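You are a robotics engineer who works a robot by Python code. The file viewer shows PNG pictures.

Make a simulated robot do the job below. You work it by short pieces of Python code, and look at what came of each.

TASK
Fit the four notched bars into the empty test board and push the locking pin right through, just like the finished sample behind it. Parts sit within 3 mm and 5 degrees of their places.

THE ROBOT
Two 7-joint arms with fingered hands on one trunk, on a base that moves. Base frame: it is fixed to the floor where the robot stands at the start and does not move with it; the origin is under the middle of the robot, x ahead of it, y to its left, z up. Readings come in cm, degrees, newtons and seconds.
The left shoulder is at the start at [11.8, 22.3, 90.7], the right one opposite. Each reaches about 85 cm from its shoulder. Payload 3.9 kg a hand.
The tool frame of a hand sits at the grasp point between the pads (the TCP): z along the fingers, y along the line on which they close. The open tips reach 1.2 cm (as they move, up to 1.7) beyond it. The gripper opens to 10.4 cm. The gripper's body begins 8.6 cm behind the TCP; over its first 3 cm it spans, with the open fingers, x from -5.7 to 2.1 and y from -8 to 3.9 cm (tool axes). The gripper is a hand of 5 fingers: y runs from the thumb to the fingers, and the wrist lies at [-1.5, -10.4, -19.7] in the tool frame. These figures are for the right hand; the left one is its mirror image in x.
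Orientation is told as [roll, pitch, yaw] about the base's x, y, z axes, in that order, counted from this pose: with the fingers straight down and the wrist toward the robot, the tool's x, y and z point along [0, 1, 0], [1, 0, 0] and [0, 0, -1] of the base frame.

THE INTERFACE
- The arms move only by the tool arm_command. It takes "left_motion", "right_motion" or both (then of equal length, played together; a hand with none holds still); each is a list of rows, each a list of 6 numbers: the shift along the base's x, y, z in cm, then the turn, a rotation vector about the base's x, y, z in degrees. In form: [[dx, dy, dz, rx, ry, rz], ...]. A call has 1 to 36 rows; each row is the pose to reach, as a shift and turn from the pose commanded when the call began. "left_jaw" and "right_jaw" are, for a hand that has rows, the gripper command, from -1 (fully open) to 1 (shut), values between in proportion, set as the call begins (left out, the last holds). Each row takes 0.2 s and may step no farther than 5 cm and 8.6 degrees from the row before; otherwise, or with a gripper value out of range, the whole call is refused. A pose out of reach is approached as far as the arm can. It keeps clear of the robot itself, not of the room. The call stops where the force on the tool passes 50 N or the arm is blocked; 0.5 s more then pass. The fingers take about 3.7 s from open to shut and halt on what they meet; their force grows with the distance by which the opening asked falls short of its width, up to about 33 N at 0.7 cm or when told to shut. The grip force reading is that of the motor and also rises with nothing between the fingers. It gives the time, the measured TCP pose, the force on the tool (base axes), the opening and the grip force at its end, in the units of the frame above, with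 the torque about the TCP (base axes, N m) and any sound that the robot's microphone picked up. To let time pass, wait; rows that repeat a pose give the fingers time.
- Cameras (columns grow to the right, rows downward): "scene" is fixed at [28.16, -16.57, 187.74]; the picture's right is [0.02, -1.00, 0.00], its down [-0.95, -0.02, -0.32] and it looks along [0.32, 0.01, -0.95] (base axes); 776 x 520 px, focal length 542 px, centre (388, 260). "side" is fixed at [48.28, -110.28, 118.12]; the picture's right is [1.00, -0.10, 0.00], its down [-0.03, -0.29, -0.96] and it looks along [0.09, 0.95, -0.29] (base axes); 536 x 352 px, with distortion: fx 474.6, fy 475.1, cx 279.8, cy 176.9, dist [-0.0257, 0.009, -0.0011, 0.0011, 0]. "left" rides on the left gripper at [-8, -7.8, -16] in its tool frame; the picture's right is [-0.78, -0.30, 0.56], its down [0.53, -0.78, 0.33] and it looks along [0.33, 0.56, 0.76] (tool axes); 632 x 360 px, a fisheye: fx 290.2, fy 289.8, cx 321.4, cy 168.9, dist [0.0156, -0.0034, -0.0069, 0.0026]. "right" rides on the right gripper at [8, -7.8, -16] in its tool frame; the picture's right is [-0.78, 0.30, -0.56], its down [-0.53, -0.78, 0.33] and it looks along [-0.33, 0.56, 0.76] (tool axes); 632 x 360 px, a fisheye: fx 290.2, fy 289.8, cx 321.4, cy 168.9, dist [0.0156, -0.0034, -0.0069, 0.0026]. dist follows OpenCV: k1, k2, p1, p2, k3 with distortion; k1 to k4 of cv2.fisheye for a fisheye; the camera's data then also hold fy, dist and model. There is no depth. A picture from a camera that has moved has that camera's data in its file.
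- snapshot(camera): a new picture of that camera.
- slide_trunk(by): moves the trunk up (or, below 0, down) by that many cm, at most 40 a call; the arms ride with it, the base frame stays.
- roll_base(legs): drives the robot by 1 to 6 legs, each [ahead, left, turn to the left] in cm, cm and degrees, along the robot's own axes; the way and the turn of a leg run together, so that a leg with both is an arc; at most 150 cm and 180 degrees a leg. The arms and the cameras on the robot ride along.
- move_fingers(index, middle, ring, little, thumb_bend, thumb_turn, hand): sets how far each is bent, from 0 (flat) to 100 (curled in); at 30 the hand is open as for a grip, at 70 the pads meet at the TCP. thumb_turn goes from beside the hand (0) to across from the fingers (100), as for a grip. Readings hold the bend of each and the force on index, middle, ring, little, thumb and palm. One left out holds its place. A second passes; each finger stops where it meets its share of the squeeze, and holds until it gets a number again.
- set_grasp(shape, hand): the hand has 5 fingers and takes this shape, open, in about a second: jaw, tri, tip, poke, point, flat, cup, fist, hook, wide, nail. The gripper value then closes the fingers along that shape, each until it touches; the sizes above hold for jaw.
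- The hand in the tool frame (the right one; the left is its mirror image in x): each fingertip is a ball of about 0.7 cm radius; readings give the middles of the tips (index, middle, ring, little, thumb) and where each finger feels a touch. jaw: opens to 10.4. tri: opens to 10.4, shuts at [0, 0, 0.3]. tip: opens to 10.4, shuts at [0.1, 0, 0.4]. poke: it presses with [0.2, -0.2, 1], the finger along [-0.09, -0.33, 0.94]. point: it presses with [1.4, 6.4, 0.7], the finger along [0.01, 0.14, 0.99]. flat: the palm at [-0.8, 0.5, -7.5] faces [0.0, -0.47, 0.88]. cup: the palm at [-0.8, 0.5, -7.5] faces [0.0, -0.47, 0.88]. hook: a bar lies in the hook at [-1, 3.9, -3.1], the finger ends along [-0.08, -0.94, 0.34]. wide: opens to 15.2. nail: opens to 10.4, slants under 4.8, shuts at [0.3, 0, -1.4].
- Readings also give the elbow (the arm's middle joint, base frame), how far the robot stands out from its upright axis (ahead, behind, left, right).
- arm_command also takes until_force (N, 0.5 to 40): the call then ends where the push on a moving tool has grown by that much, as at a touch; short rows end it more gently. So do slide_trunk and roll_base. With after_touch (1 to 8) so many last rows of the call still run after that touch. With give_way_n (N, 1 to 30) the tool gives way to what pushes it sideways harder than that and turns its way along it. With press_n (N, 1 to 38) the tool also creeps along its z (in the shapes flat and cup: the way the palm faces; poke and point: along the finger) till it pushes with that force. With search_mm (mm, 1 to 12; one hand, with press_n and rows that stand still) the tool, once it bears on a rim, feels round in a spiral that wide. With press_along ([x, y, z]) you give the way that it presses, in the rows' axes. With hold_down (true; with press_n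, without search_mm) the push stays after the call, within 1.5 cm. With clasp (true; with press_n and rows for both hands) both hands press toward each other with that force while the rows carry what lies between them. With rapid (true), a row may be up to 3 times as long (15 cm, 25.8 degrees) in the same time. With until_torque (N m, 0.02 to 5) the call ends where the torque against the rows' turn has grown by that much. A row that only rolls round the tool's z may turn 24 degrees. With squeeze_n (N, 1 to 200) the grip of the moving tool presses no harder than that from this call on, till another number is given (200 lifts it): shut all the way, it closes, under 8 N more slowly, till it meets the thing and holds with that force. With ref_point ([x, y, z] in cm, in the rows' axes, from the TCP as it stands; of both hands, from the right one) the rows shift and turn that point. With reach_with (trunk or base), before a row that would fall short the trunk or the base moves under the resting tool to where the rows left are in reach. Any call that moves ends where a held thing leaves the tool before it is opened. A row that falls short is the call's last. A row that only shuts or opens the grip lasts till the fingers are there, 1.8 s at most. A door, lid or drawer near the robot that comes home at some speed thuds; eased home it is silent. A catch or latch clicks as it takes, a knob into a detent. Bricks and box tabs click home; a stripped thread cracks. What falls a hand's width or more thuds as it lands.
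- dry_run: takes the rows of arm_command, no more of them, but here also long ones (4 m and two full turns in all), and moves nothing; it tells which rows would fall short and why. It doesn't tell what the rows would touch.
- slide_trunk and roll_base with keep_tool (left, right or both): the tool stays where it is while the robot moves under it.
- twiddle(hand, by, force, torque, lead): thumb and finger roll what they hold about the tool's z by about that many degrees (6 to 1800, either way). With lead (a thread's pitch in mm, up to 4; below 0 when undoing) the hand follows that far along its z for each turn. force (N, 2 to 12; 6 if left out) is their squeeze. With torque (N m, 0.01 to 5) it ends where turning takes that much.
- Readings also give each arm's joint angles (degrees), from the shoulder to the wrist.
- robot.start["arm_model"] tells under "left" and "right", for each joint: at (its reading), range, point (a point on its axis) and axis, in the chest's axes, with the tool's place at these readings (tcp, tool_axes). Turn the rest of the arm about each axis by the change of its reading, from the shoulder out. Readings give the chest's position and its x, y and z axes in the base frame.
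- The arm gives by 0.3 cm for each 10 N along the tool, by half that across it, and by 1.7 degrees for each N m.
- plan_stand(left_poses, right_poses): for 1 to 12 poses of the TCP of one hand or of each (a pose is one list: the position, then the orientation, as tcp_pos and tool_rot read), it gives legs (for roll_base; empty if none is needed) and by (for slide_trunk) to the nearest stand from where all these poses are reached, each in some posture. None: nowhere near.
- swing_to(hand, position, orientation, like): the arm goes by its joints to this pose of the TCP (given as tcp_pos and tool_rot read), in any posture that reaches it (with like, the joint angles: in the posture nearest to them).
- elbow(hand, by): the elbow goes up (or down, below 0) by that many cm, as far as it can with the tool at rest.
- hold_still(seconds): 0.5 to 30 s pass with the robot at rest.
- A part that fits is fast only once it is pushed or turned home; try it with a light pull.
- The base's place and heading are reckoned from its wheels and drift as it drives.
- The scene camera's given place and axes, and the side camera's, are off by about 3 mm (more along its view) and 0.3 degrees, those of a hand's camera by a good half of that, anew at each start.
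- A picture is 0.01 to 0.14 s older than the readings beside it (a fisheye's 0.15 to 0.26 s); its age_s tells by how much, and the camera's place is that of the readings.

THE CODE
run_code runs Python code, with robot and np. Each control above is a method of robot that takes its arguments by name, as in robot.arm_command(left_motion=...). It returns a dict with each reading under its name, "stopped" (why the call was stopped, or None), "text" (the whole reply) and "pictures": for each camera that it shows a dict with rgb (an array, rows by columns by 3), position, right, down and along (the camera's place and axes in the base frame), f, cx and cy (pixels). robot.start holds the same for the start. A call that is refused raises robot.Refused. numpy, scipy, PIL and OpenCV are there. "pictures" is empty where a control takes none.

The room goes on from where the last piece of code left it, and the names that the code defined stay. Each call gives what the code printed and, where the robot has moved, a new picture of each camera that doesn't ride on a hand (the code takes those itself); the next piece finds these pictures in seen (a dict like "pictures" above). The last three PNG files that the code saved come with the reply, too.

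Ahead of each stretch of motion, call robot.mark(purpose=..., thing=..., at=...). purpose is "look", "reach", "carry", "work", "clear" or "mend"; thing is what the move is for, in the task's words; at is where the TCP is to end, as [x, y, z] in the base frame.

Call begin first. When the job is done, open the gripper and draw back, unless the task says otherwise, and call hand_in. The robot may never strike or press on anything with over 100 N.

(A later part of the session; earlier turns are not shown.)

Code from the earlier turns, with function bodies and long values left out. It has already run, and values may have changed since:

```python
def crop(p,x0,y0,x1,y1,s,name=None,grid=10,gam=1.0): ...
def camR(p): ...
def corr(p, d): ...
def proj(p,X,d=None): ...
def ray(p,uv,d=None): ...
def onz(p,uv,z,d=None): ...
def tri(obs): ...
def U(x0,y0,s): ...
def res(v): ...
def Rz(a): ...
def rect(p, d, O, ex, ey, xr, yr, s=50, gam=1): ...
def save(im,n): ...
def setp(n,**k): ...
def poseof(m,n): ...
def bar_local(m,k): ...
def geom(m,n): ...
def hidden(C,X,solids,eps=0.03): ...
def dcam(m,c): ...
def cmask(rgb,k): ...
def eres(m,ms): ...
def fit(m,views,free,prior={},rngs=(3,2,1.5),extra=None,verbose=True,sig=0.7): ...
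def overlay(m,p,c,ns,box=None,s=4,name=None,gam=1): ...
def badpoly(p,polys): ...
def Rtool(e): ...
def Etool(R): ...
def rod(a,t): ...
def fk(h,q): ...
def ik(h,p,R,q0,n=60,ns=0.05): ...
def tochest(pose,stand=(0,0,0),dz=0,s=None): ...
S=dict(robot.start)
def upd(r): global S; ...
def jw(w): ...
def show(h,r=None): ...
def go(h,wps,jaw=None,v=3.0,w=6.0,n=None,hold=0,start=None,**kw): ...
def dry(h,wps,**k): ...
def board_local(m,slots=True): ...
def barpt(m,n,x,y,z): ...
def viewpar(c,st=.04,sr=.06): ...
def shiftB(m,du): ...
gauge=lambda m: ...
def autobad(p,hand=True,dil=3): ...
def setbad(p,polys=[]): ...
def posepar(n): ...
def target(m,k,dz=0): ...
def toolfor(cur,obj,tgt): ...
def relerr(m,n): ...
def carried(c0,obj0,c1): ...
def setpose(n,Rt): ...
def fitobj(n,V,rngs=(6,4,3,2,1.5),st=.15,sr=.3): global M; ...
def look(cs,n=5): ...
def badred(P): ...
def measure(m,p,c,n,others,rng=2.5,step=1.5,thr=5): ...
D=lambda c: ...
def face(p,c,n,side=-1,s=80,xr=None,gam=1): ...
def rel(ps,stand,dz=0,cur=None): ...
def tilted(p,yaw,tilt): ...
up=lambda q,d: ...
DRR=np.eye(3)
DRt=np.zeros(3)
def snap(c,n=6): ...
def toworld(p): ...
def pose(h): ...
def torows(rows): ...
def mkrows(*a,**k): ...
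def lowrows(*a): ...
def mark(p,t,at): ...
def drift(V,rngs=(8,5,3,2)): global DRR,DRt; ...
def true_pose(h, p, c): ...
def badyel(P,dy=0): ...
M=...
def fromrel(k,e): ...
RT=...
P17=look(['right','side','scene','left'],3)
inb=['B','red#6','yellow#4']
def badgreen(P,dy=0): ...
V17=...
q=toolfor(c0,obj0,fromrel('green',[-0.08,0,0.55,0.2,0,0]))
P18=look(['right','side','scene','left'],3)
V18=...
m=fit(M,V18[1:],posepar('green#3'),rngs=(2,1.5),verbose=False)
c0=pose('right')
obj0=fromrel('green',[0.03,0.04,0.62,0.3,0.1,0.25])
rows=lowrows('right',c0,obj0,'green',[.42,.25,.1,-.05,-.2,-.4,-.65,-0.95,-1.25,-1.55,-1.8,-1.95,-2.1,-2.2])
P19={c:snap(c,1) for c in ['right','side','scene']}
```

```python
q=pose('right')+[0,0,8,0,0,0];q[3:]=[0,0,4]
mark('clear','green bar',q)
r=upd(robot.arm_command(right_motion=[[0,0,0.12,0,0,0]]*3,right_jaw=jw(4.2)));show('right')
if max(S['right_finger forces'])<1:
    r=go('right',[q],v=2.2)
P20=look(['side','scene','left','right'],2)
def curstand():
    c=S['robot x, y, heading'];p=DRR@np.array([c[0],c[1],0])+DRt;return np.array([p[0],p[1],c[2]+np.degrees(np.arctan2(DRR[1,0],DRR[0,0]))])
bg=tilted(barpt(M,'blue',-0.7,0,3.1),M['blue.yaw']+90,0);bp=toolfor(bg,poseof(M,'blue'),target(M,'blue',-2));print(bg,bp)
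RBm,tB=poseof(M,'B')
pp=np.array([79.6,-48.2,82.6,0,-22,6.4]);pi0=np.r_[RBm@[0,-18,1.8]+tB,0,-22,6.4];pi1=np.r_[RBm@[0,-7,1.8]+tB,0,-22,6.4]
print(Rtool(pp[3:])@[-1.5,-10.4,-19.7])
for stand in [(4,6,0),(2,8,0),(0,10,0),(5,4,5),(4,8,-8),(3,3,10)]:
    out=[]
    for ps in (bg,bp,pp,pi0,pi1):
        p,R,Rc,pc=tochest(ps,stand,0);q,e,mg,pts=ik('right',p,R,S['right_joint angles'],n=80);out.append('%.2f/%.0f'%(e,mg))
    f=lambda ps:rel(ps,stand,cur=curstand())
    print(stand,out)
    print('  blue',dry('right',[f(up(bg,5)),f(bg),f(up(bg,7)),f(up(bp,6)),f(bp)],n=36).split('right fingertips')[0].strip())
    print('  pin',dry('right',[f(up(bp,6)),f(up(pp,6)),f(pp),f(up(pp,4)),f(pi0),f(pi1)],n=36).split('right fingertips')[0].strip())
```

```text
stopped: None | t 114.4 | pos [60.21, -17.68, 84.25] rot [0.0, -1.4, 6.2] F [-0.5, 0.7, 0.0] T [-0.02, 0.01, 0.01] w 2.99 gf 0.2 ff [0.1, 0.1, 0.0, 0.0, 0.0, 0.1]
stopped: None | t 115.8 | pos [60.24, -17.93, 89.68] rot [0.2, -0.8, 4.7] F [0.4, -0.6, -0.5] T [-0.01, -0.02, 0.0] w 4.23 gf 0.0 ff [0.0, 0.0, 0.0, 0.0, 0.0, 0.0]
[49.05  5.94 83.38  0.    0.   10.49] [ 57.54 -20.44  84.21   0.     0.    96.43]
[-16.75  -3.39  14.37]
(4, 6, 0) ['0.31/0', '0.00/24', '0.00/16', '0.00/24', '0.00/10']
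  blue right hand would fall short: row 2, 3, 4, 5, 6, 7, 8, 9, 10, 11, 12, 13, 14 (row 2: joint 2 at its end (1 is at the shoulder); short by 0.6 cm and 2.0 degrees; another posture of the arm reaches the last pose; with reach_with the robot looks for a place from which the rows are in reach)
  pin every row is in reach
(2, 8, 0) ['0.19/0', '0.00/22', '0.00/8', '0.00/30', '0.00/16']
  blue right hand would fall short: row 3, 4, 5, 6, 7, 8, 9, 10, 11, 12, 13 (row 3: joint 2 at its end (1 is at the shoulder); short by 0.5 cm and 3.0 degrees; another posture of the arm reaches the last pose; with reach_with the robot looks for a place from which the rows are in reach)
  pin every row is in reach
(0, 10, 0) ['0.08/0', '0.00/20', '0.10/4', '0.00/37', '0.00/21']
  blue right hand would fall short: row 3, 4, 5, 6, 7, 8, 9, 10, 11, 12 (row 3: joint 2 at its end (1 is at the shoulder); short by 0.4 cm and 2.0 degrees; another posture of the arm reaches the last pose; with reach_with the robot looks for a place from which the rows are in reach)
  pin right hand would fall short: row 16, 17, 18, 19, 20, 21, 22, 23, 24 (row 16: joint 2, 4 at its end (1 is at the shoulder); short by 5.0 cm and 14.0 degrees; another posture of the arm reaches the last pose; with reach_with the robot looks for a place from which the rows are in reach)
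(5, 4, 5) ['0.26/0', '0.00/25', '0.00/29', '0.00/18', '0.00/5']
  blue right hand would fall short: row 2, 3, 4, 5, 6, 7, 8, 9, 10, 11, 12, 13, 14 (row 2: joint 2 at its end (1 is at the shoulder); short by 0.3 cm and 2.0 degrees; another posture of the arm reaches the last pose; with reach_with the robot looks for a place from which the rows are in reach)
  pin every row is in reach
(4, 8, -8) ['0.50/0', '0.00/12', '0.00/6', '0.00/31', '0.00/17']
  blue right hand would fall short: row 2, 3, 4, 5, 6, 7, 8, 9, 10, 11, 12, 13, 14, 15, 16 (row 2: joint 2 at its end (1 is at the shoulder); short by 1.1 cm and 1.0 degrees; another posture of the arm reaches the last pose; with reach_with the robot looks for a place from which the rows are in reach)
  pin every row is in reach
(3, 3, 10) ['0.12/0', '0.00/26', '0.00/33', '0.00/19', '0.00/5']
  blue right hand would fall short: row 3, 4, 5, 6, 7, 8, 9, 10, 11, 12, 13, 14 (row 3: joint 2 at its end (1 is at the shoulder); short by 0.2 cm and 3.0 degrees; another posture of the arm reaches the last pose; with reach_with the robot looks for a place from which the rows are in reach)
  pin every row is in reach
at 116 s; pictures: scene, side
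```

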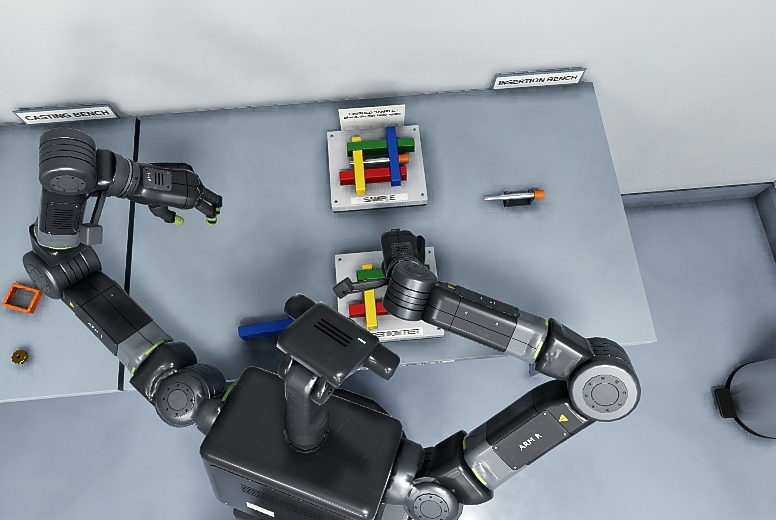

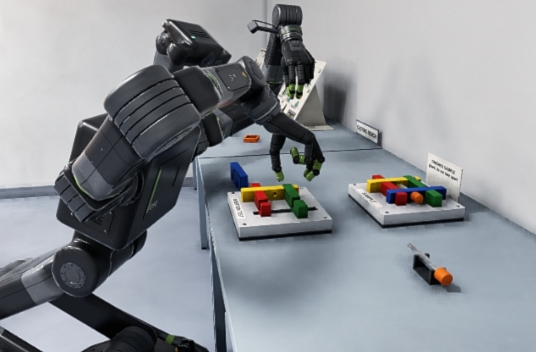

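```python
print(r['text'][r['text'].find('right_tcp_pos'):])
for stand in [(0,6,15),(-1,8,20),(-2,6,20),(-2,10,15),(-3,6,12),(0,10,25),(-3,10,25)]:
    out=[]
    for ps in (bg,bp,pp,pi0,pi1):
        p,R,Rc,pc=tochest(ps,stand,0);q,e,mg,pts=ik('right',p,R,S['right_joint angles'],n=80);out.append('%.2f/%.0f'%(e,mg))
    f=lambda ps:rel(ps,stand,cur=curstand())
    print(stand,out)
    print('  blue',dry('right',[f(up(bg,5)),f(bg),f(up(bg,7)),f(up(bp,6)),f(bp)],n=36).split('right fingertips')[0].strip()[:200])
    print('  pin',dry('right',[f(up(bp,6)),f(up(pp,6)),f(pp),f(up(pp,4)),f(pi0),f(pi1)],n=36).split('right fingertips')[0].strip()[:200])
```

```text
right_tcp_pos: [60.24, -17.93, 89.68]
right_tool_rot: [0.2, -0.8, 4.7]
right_wrist_force: [0.4, -0.6, -0.5]
right_ft_torque: [-0.01, -0.02, 0.0]
right_grip_width: 4.23
right_grip_force: 0.0
right_shape: tri
right_bend: [54.0, 53.0, 95.0, 96.0, 54.0, 100.0]
right_finger forces: [0.0, 0.0, 0.0, 0.0, 0.0, 0.0]
right_fingertips: [[0.87, 2.79, 0.42], [-0.89, 2.91, 0.36], [-2.55, -0.64, -5.47], [-3.66, -0.82, -6.18], [-0.04, -2.91, 0.26]]
right_joint angles: [-29.4, 146.6, 88.4, 121.7, 92.3, -74.4, 69.4]
right_elbow: [37.07, -48.16, 108.15]
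right hand out of reach, approached as far as the arm can: row 4 (row 4: joint 2 at its end (1 is at the shoulder); short by 0.8 cm and 0.0 degrees)
right joints allow a turn about the tool's z of: [0.0, -80.0]
trunk travel left (down, up): [-5.8, 33.4]
robot x, y, heading: [17.21, -0.43, -18.8]
stands out: [53.0, 45.6, 59.6, 44.7]
chest position: [25.06, -2.88, 92.1]
chest axes: [[0.8742, -0.2967, -0.3843], [0.3209, 0.9471, -0.0012], [0.3643, -0.1222, 0.9232]]
(0, 6, 15) ['0.00/8', '0.00/26', '0.00/24', '0.00/28', '0.00/11']
  blue every row is in reach
  pin every row is in reach
(-1, 8, 20) ['0.00/8', '0.00/18', '0.00/19', '0.00/33', '0.00/15']
  blue every row is in reach
  pin right hand would fall short: row 18, 19, 20, 21 (row 18: the arm is stretched; short by 1.8 cm and 5.0 degrees; another posture of the arm reaches the last pose; with reach_with the robot looks for a 
(-2, 6, 20) ['0.00/11', '0.00/21', '0.00/22', '0.00/31', '0.00/14']
  blue every row is in reach
  pin every row is in reach
(-2, 10, 15) ['0.00/11', '0.00/21', '0.08/12', '0.00/37', '0.00/19']
  blue every row is in reach
  pin right hand would fall short: row 16, 17, 18, 19, 20, 21, 22, 23, 24 (row 16: the arm is stretched; short by 2.6 cm and 7.0 degrees; another posture of the arm reaches the last pose; with reach_with th
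(-3, 6, 12) ['0.00/5', '0.00/26', '0.00/7', '0.00/33', '0.00/18']
  blue every row is in reach
  pin right hand would fall short: row 16, 17, 18, 19, 20, 21, 23 (row 16: the arm is stretched; short by 1.0 cm and 3.0 degrees; another posture of the arm reaches the last pose; with reach_with the robot 
(0, 10, 25) ['0.00/1', '0.00/6', '0.01/8', '0.00/34', '0.00/16']
  blue every row is in reach
  pin right hand would fall short: row 18, 19, 20, 21, 22, 23, 24 (row 18: the arm is stretched; short by 3.8 cm and 12.0 degrees; another posture of the arm reaches the last pose; with reach_with the robot
(-3, 10, 25) ['0.00/6', '0.00/9', '0.24/0', '0.00/37', '0.00/20']
  blue every row is in reach
  pin right hand would fall short: row 17, 18, 19, 20, 21, 22, 23, 24 (row 17: the arm is stretched; short by 4.6 cm and 12.0 degrees; another posture of the arm reaches the last pose; with reach_with the r
at 116 s; pictures: scene, side
```

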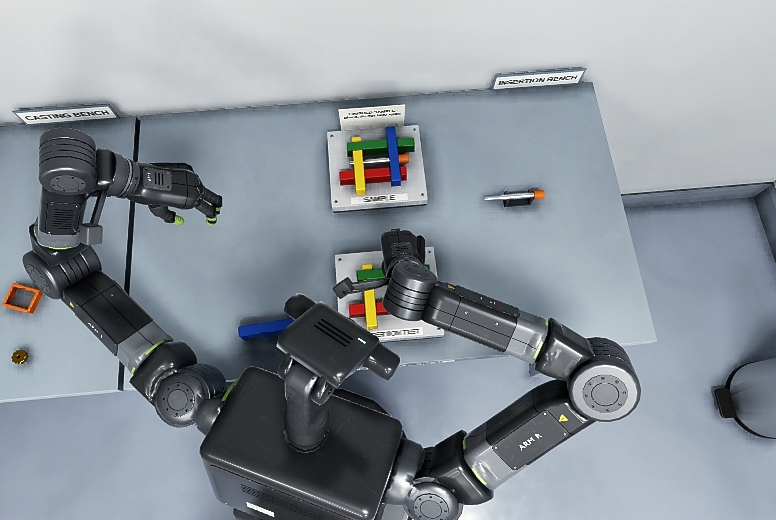

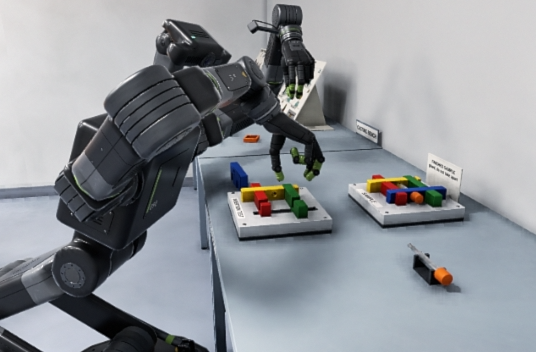

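```python
Bst=(0,5,16);cs=curstand();th=np.radians(Bst[2]-cs[2]);V=np.array([[np.sin(th),-(1-np.cos(th))],[1-np.cos(th),np.sin(th)]])/th
leg=np.linalg.solve(V,(Rz(-cs[2])@np.array([Bst[0]-cs[0],Bst[1]-cs[1],0]))[:2]);print(leg,S['left_elbow'])
mark('reach','blue bar',bg)
r=upd(robot.roll_base(legs=[[float(leg[0]),float(leg[1]),float(np.degrees(th))]]));show('right');print(S['robot x, y, heading'],S['left_tcp_pos'])
P21=look(['side','scene','right','left'],3)
setpose('green#4',target(M,'green',-1.98));inb=['B','red#6','yellow#4','green#4']
overlay(M,P21['right'],'right',inb+['blue','S'],box=(0,0,632,360),s=2,name='a.png');
overlay(M,P21['left'],'left',inb+['blue','S'],box=(0,0,632,360),s=2,name='b.png');
```

```text
[-17.59   4.93] [57.26, 41.32, 95.67]
stopped: None | t 118.4 | pos [45.16, 14.62, 89.71] rot [0.3, -0.6, 38.8] F [1.3, -0.4, 1.0] T [-0.01, -0.01, -0.02] w 4.23 gf 0.1 ff [0.0, 0.0, 0.1, 0.1, 0.0, 0.1]
[-0.29, 4.78, 15.4] [29.27, 45.08, 102.04]
at 118 s; pictures: scene, side, a.png, b.png
```

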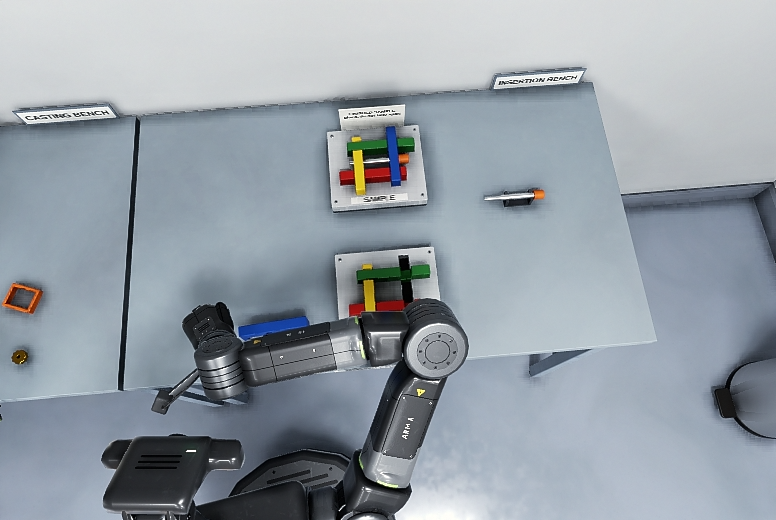

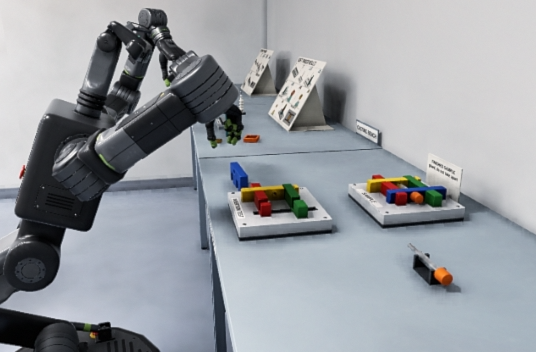

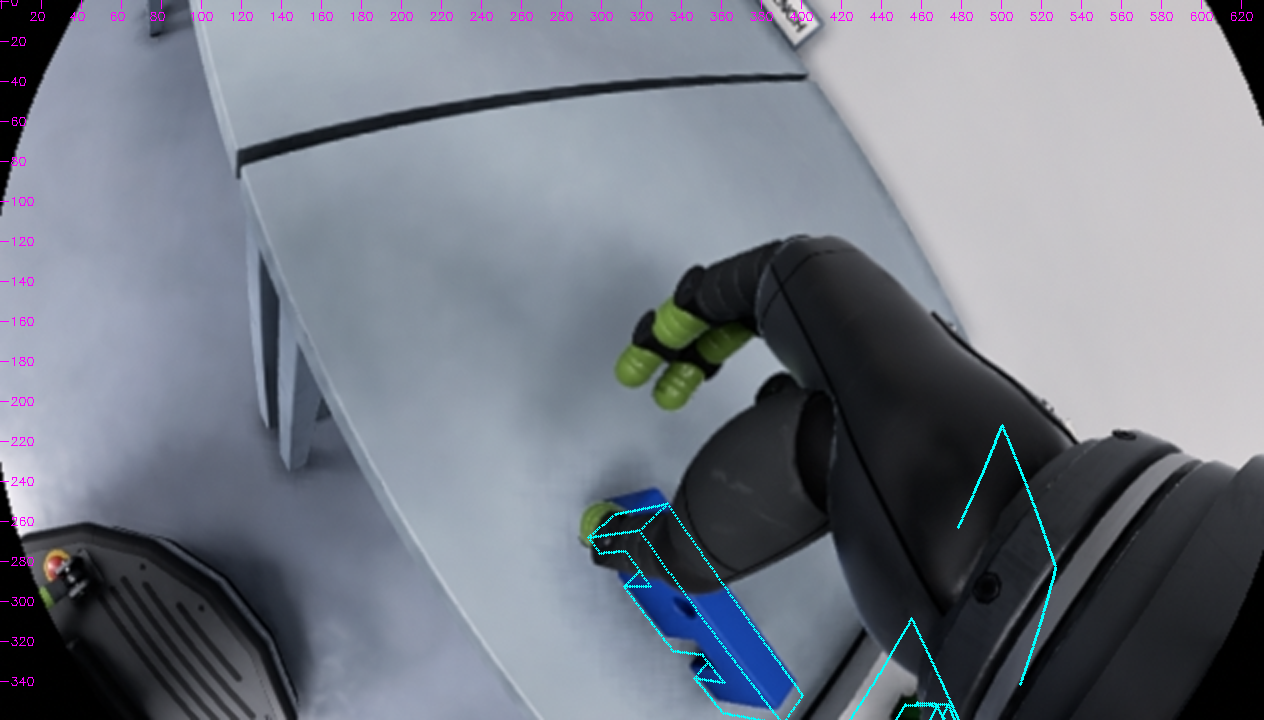

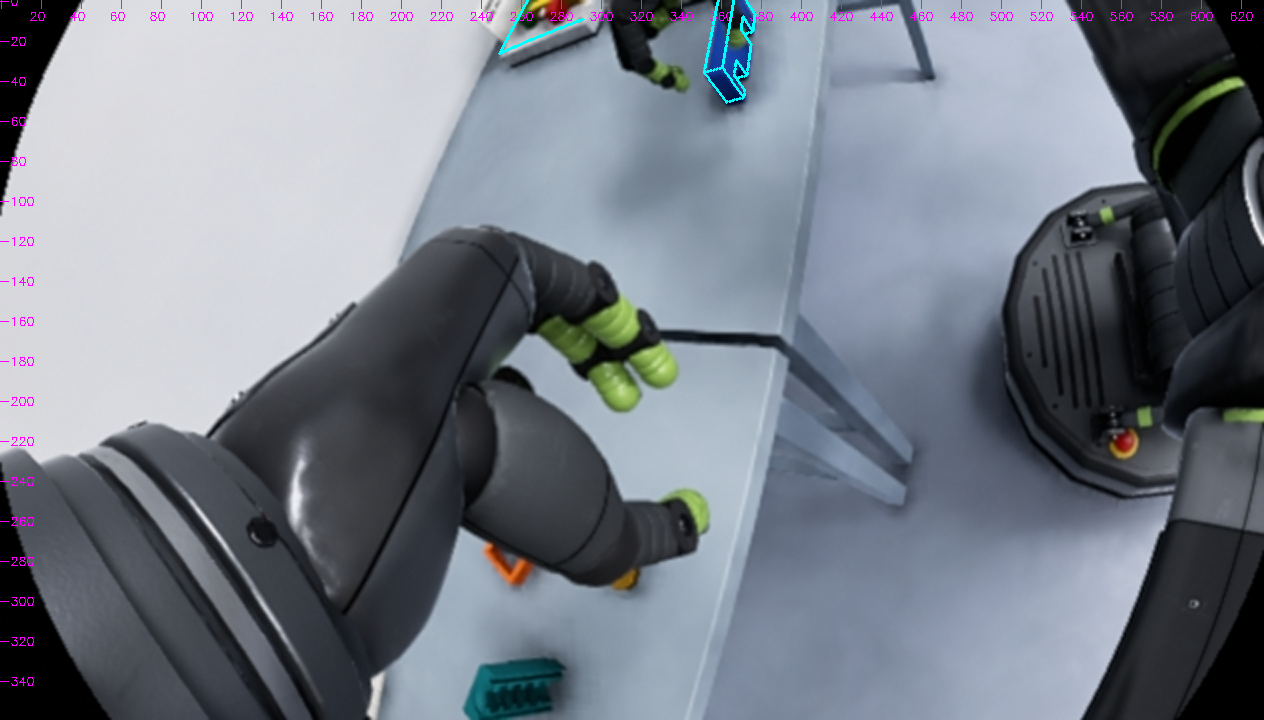

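```python
setbad(P21['right'],[[(286,248),(310,252),(335,254),(380,250),(380,290),(345,300),(320,288),(290,286)]]);setbad(P21['left'])
drift([(P21['right'],'right',['blue']),(P21['left'],'left',['blue','S'])],rngs=(12,8,5,3,2))
wp=[up(bg,4.7)];print(dry('right',wp))
r=go('right',wp,v=2.5,hold=2)
P22=look(['right','left','side','scene'],3)
setbad(P22['right'],[[(286,250),(310,246),(318,255),(345,235),(380,240),(380,300),(286,290)]]);setbad(P22['left'])
drift([(P22['right'],'right',['blue']),(P22['left'],'left',['S'])],rngs=(6,4,2))
fitobj(None,[(P22['right'],'right#22',['blue'])],rngs=(3,2),st=.12,sr=.2)
overlay(M,P22['right'],'right#22',['blue'],name='a.png');
```

```text
drift [-0.   -0.2  -0.22] 0.10491409773740049
every row is in reach
right fingertips at the last pose, as now bent (base frame): [[51.7, 7.6, 87.7], [52.1, 5.9, 87.7], [48.9, 3.6, 93.5], [49.0, 2.4, 94.2], [46.3, 5.7, 87.7]]
stopped: None | t 120.6 | pos [49.14, 6.28, 88.09] rot [-0.2, -0.1, 10.6] F [0.2, 0.7, -0.6] T [-0.02, -0.04, 0.0] w 4.23 gf 0.1 ff [0.1, 0.0, 0.1, 0.0, 0.0, 0.0]
drift [-0.03 -0.4   0.07] 0.16762162655359522
right#22.d0 -0.054(0.065); right#22.d1 0.039(0.057); right#22.d2 0.074(0.079); right#22.d3 -0.065(0.138); right#22.d4 -0.070(0.159); right#22.d5 -0.064(0.120)
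[('right#22', 'blue', 226, 0.15)]
at 121 s; pictures: scene, side, a.png
```

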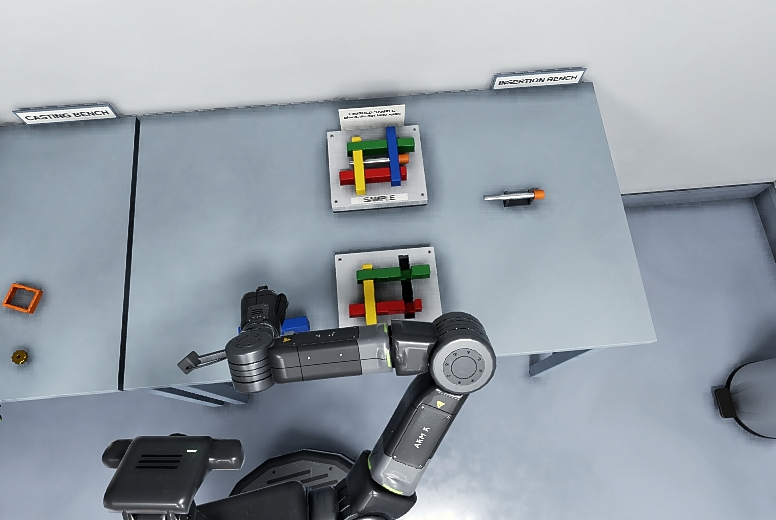

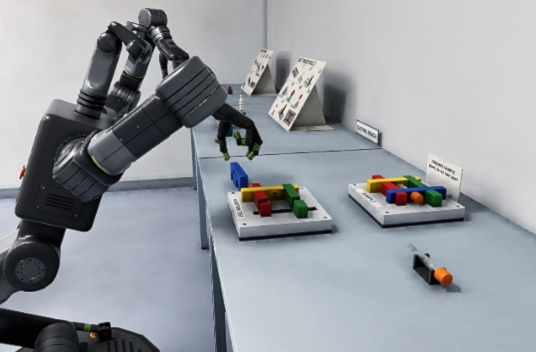

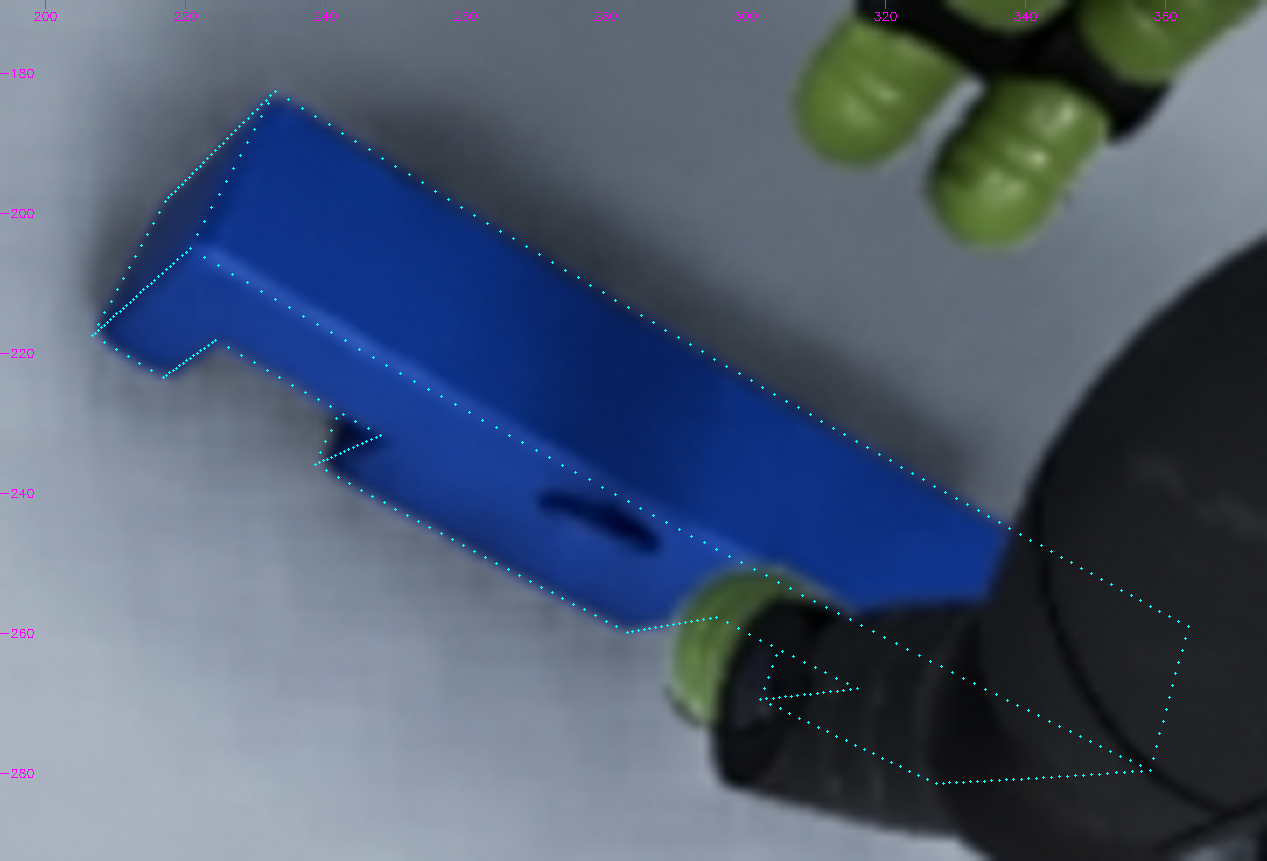

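```python
bg=tilted(barpt(M,'blue',-0.55,0,3.08),M['blue.yaw']+90,0)
tp=true_pose('right',P22['right'],'right#22');print(tp,bg)
r=go('right',[bg+[0.12,0,0,0,0,0]],v=2,start=tp)
r=upd(robot.arm_command(right_motion=[[0]*6]*3,right_jaw=1,squeeze_n=15));show('right');print(S['right_fingertips'],S['right_touch'])
P23=look(['side','scene','right','left'],3)
setbad(P23['right'],[RT]);setbad(P23['side']);setbad(P23['left'])
setpose('blue#1',poseof(M,'blue'))
for i in range(6): M['right#23.d%d'%i]=M['right#22.d%d'%i]
fitobj('blue#1',[(P23['right'],'right#23',['blue#1']),(P23['side'],'side',['blue#1'],inb)],rngs=(5,3,2),st=.12,sr=.2)
overlay(M,P23['right'],'right#23',['blue#1'],name='a.png');
```

```text
[49.13  5.93 88.01 -0.2  -0.21 10.63] [49.08  5.79 83.36  0.    0.   10.49]
stopped: None | t 121.9 | pos [49.31, 6.16, 83.3] rot [0.1, -0.1, 10.8] F [-0.7, 0.2, 0.7] T [0.03, -0.02, -0.02] w 4.23 gf 0.0 ff [0.0, 0.1, 0.0, 0.0, 0.1, 0.0]
stopped: None | t 124.2 | pos [49.28, 6.16, 83.35] rot [0.1, -0.1, 10.8] F [-1.1, 0.5, -0.3] T [0.01, -0.01, 0.03] w 1.31 gf 9.6 ff [5.8, 5.7, 0.1, 0.1, 10.9, 0.1]
[[0.93, 1.12, 0.41], [-0.99, 1.26, 0.34], [-2.45, -0.72, -6.32], [-3.58, -0.72, -6.92], [-0.03, -1.71, 0.27]] [[0.98, 0.83, 0.41], [-0.84, 0.75, 0.38], None, None, [-0.15, -1.18, 0.33]]
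blue#1.x 49.226(0.054); blue#1.y 5.247(0.139); blue#1.z 80.306(0.079); blue#1.yaw -77.292(0.305); blue#1.rx 0.201(0.409); blue#1.ry 0.234(0.440); right#23.d0 0.057(0.106); right#23.d1 -0.090(0.087); right#23.d2 -0.021(0.094); right#23.d3 -0.070(0.181); right#23.d4 -0.049(0.192); right#23.d5 -0.012(0.194)
[('right#23', 'blue#1', 210, 0.15), ('side', 'blue#1', 42, 0.13)]
relative to slot (along, across, up, roll, pitch, yaw): [ -6.09  26.45  -2.81   0.33   0.04 -83.73]
at 124 s; pictures: scene, side, a.png
```

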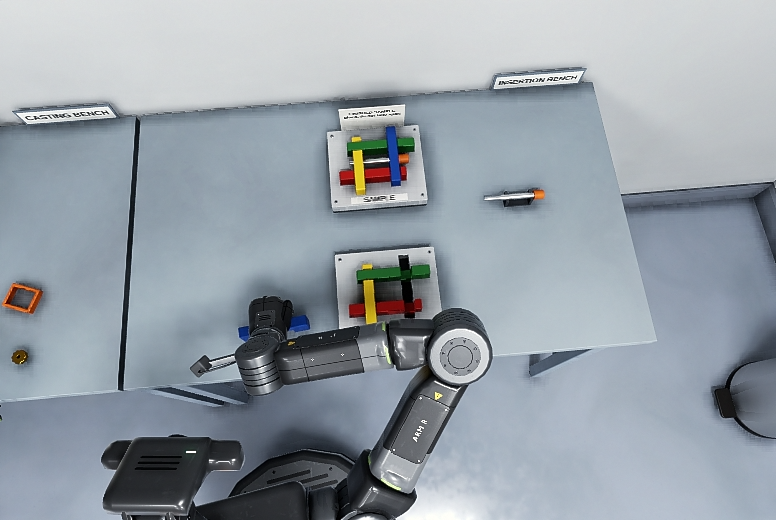

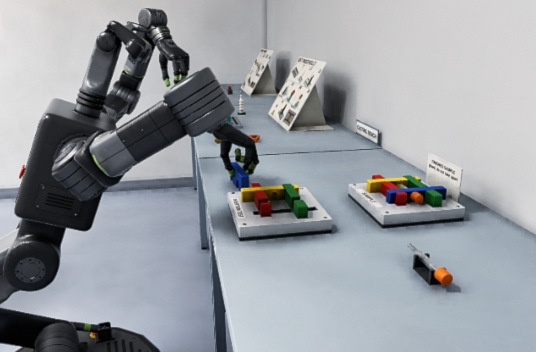

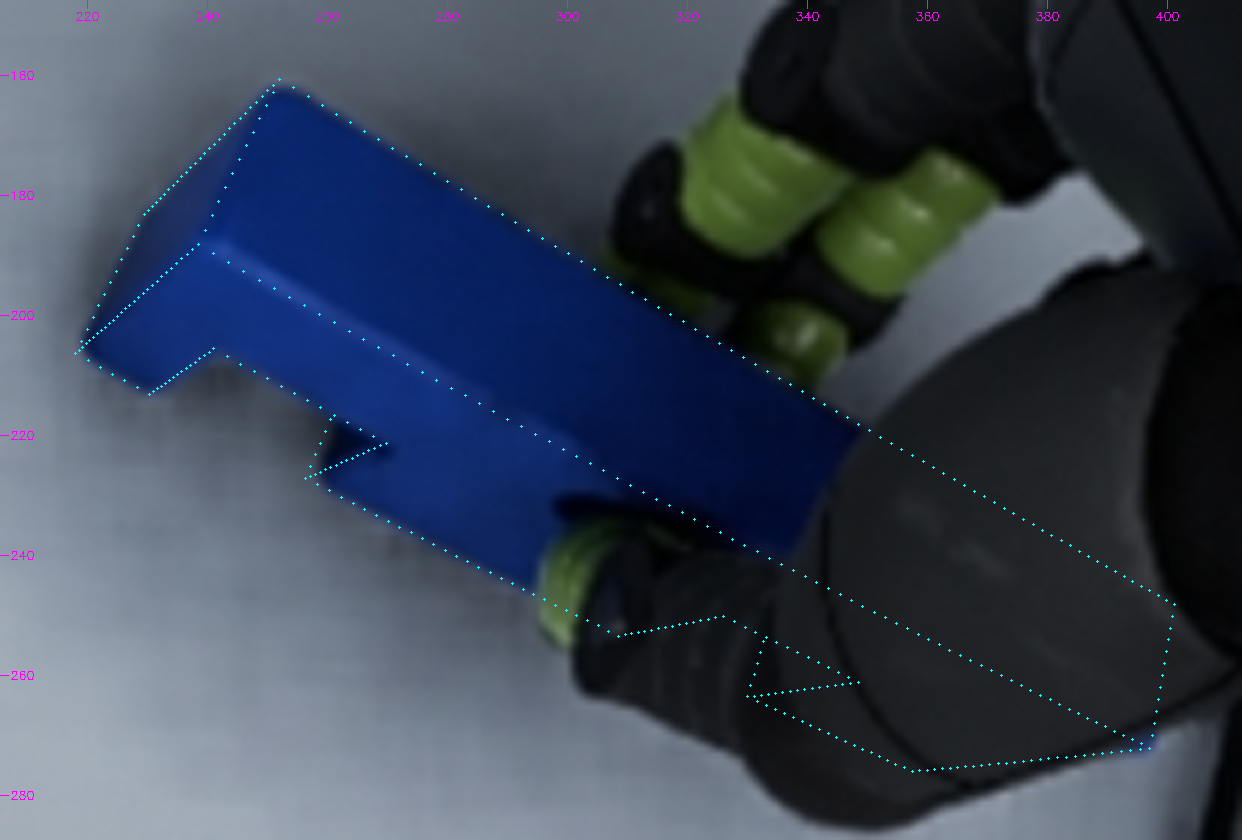

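```python
c0=pose('right');obj0=poseof(M,'blue#1')
hov=toolfor(c0,obj0,target(M,'blue',3.1));print(hov)
wp=[c0+[0,0,2.5,0,0,0],np.r_[50.4,2.2,90.2,0,0,21],np.r_[56.7,-17.5,90.4,hov[3:5],89],hov]
print(dry('right',wp,v=2.4,w=5.5))
mark('carry','blue bar',up(hov,-5.1))
r=go('right',wp,v=2.4,w=5.5,hold=2);print(S['right_fingertips'],S['right_touch'],S['right_joint angles'])
P24=look(['right','side','scene'],3)
setpose('blue#2',carried(c0,obj0,pose('right')));print('predicted',relerr(M,'blue#2'))
overlay(M,P24['right'],'right',inb+['blue#2'],name='a.png',gam=.7);
overlay(M,P24['side'],'side',inb+['blue#2'],name='b.png',gam=.7);
overlay(M,P24['scene'],'scene',inb+['blue#2'],name='c.png',gam=.7);
```

```text
[ 57.66 -20.27  89.25  -0.14   0.09  94.59]
every row is in reach
right fingertips at the last pose, as now bent (base frame): [[56.6, -18.9, 88.9], [58.4, -18.7, 88.9], [60.1, -20.5, 95.6], [61.2, -20.4, 96.2], [57.7, -21.7, 89.0]]
stopped: None | t 129.8 | pos [57.62, -20.15, 89.1] rot [0.1, 0.2, 94.5] F [0.6, 0.0, -0.3] T [-0.01, 0.0, 0.01] w 1.26 gf 14.9 ff [5.8, 8.3, 0.0, 0.0, 14.5, 0.1]
[[0.93, 1.18, 0.4], [-0.81, 1.3, 0.39], [-2.49, -0.36, -6.6], [-3.7, -0.58, -7.01], [-0.06, -1.47, 0.23]] [[0.92, 0.63, 0.49], [-0.82, 0.93, 0.39], None, None, [-0.18, -1.19, 0.22]] [-38.4, 105.8, 87.0, 84.3, 129.9, -98.1, -57.4]
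predicted [-0.08 -0.22  2.94 -0.1   0.24 -0.03]
at 130 s; pictures: scene, side, a.png, b.png, c.png
```

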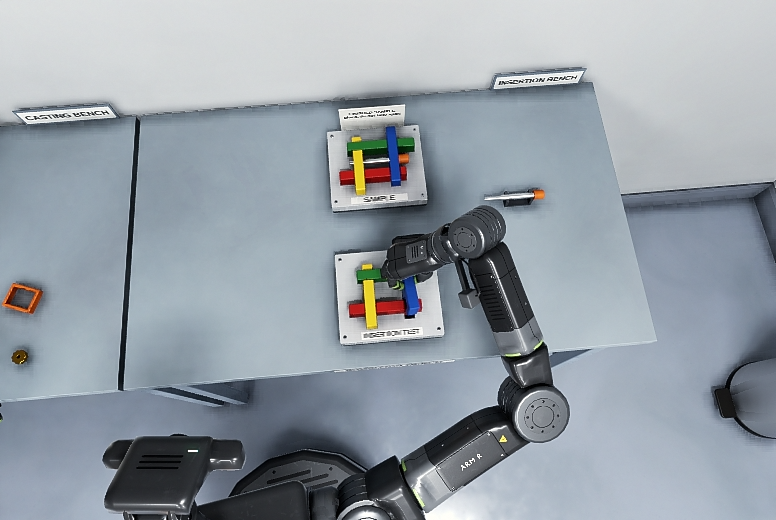

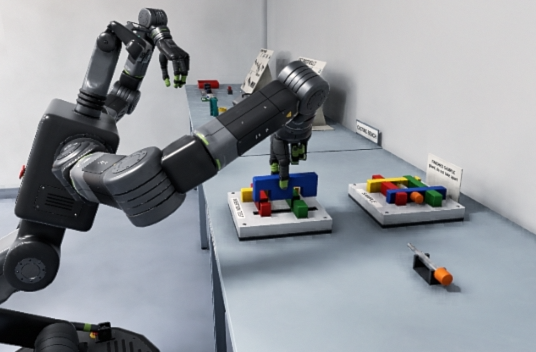

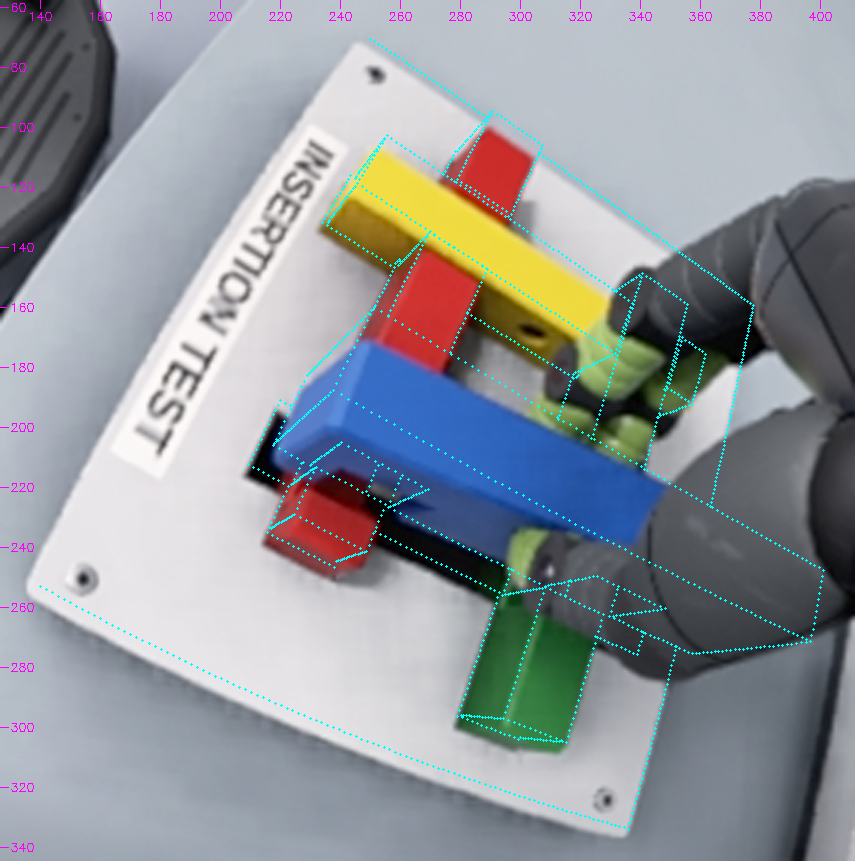

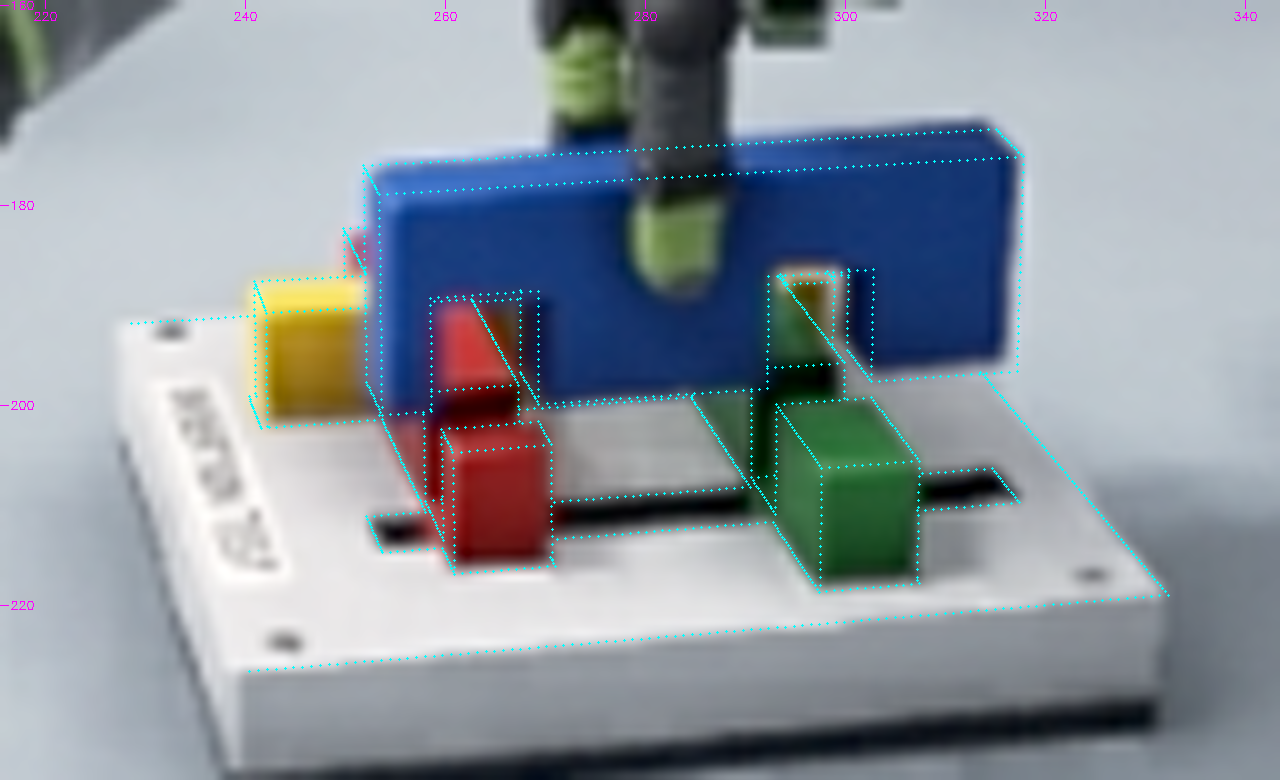

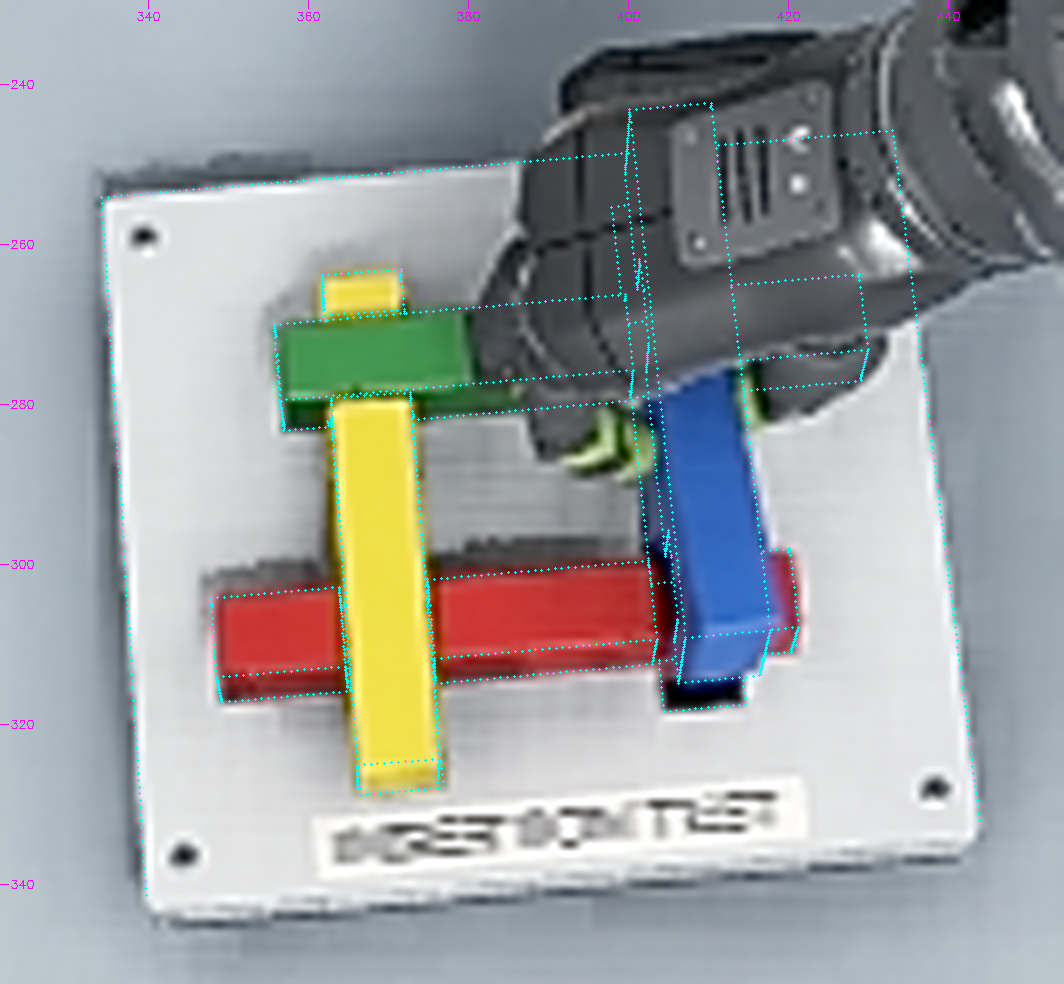

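```python
RT2=[(632,100),(380,105),(335,145),(305,180),(302,194),(340,214),(347,216),(350,222),(338,238),(312,233),(298,230),(292,240),(293,252),(305,266),(322,282),(345,288),(372,280),(420,250),(440,360),(632,360)]
def badblue(P,dy=0):
    setbad(P['right'],[RT2]);setbad(P['side'],[[(268,150+dy),(291,150+dy),(291,190+dy),(277,190+dy),(277,177+dy),(268,177+dy)]]);setbad(P['scene'],[[(378,230),(460,230),(460,270),(434,284+dy/3),(414,286+dy/3),(412,279+dy/3),(405,281+dy/3),(404,292+dy/3),(386,290+dy/3),(378,275)]])
badblue(P24)
drift([(P24['right'],'right',inb,['blue#2']),(P22['right'],'right',['blue'])],rngs=(8,5,3))
fitobj(None,[(P24['right'],'right#24',inb,['blue#2'])],rngs=(6,4,2))
setpose('blue#2',fromrel('blue',[-0.05,0,2.95,0,-0.5,5]))
V24=[(P24['right'],'right#24',inb+['blue#2']),(P24['side'],'side',['blue#2'],inb),(P24['scene'],'scene',['blue#2'],inb)]
fitobj('blue#2',V24,rngs=(8,5,3,2,1.5))
m=fit(M,V24[1:],posepar('blue#2'),rngs=(3,2,1.5),verbose=False);print('without the hand camera',relerr(m,'blue#2'))
VG=[(P24['right'],'right#24',inb,['blue#2']),(P22['side'],'side',inb),(P22['scene'],'scene',inb)]
M=fit(M,VG,[n+'.'+k for n in inb[1:] for k in ['x','y','z','yaw','rx','ry']]+viewpar('right#24')[0],{**viewpar('right#24',.15,.3)[1],**{n+'.'+k:(0,.3) for n in inb[1:] for k in ['rx','ry']}},rngs=(2,1.5),verbose=False)
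for n in inb[1:]: print(n,relerr(M,n))
fitobj('blue#2',V24,rngs=(2,1.5))
overlay(M,P24['right'],'right#24',inb+['blue#2'],box=(190,90,410,320),s=5,name='a.png',gam=.7);
overlay(M,P24['side'],'side',inb+['blue#2'],name='b.png',gam=.7);
```

```text
drift [-0.09 -0.06  0.11] 0.18285222811621282
right#24.d0 0.063(0.057); right#24.d1 0.021(0.045); right#24.d2 -0.014(0.015); right#24.d3 -0.033(0.097); right#24.d4 0.114(0.132); right#24.d5 -0.112(0.051)
[('right#24', 'B', 348, 0.1), ('right#24', 'red#6', 161, 0.33), ('right#24', 'yellow#4', 113, 0.15), ('right#24', 'green#4', 60, 0.14)]
blue#2.x 58.176(0.017); blue#2.y -20.048(0.022); blue#2.z 86.010(0.028); blue#2.yaw 11.623(0.256); blue#2.rx 3.659(0.280); blue#2.ry 0.947(0.281); right#24.d0 0.006(0.054); right#24.d1 0.046(0.041); right#24.d2 -0.012(0.015); right#24.d3 -0.080(0.090); right#24.d4 -0.010(0.125); right#24.d5 -0.088(0.051)
[('right#24', 'B', 354, 0.11), ('right#24', 'red#6', 119, 0.16), ('right#24', 'yellow#4', 113, 0.13), ('right#24', 'green#4', 60, 0.1), ('right#24', 'blue#2', 169, 0.17), ('side', 'blue#2', 134, 0.11), ('scene', 'blue#2', 35, 0.14)]
relative to slot (along, across, up, roll, pitch, yaw): [-0.03  0.32  2.9   3.61  1.11  5.16]
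without the hand camera [-0.02  0.23  2.89  2.82  0.6   4.95]
red#6 [-0.06 -0.01 -2.03  0.07 -0.03 -0.38]
yellow#4 [ 0.08 -0.01 -1.98  0.16 -0.02 -0.14]
green#4 [-0.01 -0.01 -1.98  0.05  0.11  0.1 ]
blue#2.x 58.185(0.018); blue#2.y -20.049(0.022); blue#2.z 86.011(0.027); blue#2.yaw 11.579(0.254); blue#2.rx 3.729(0.274); blue#2.ry 0.932(0.280); right#24.d0 0.010(0.051); right#24.d1 0.054(0.038); right#24.d2 -0.007(0.015); right#24.d3 -0.080(0.084); right#24.d4 -0.022(0.118); right#24.d5 -0.103(0.049)
[('right#24', 'B', 355, 0.1), ('right#24', 'red#6', 167, 0.1), ('right#24', 'yellow#4', 113, 0.19), ('right#24', 'green#4', 58, 0.08), ('right#24', 'blue#2', 169, 0.17), ('side', 'blue#2', 133, 0.12), ('scene', 'blue#2', 35, 0.15)]
relative to slot (along, across, up, roll, pitch, yaw): [-0.02  0.31  2.9   3.68  1.1   5.11]
at 130 s; pictures: a.png, b.png
```

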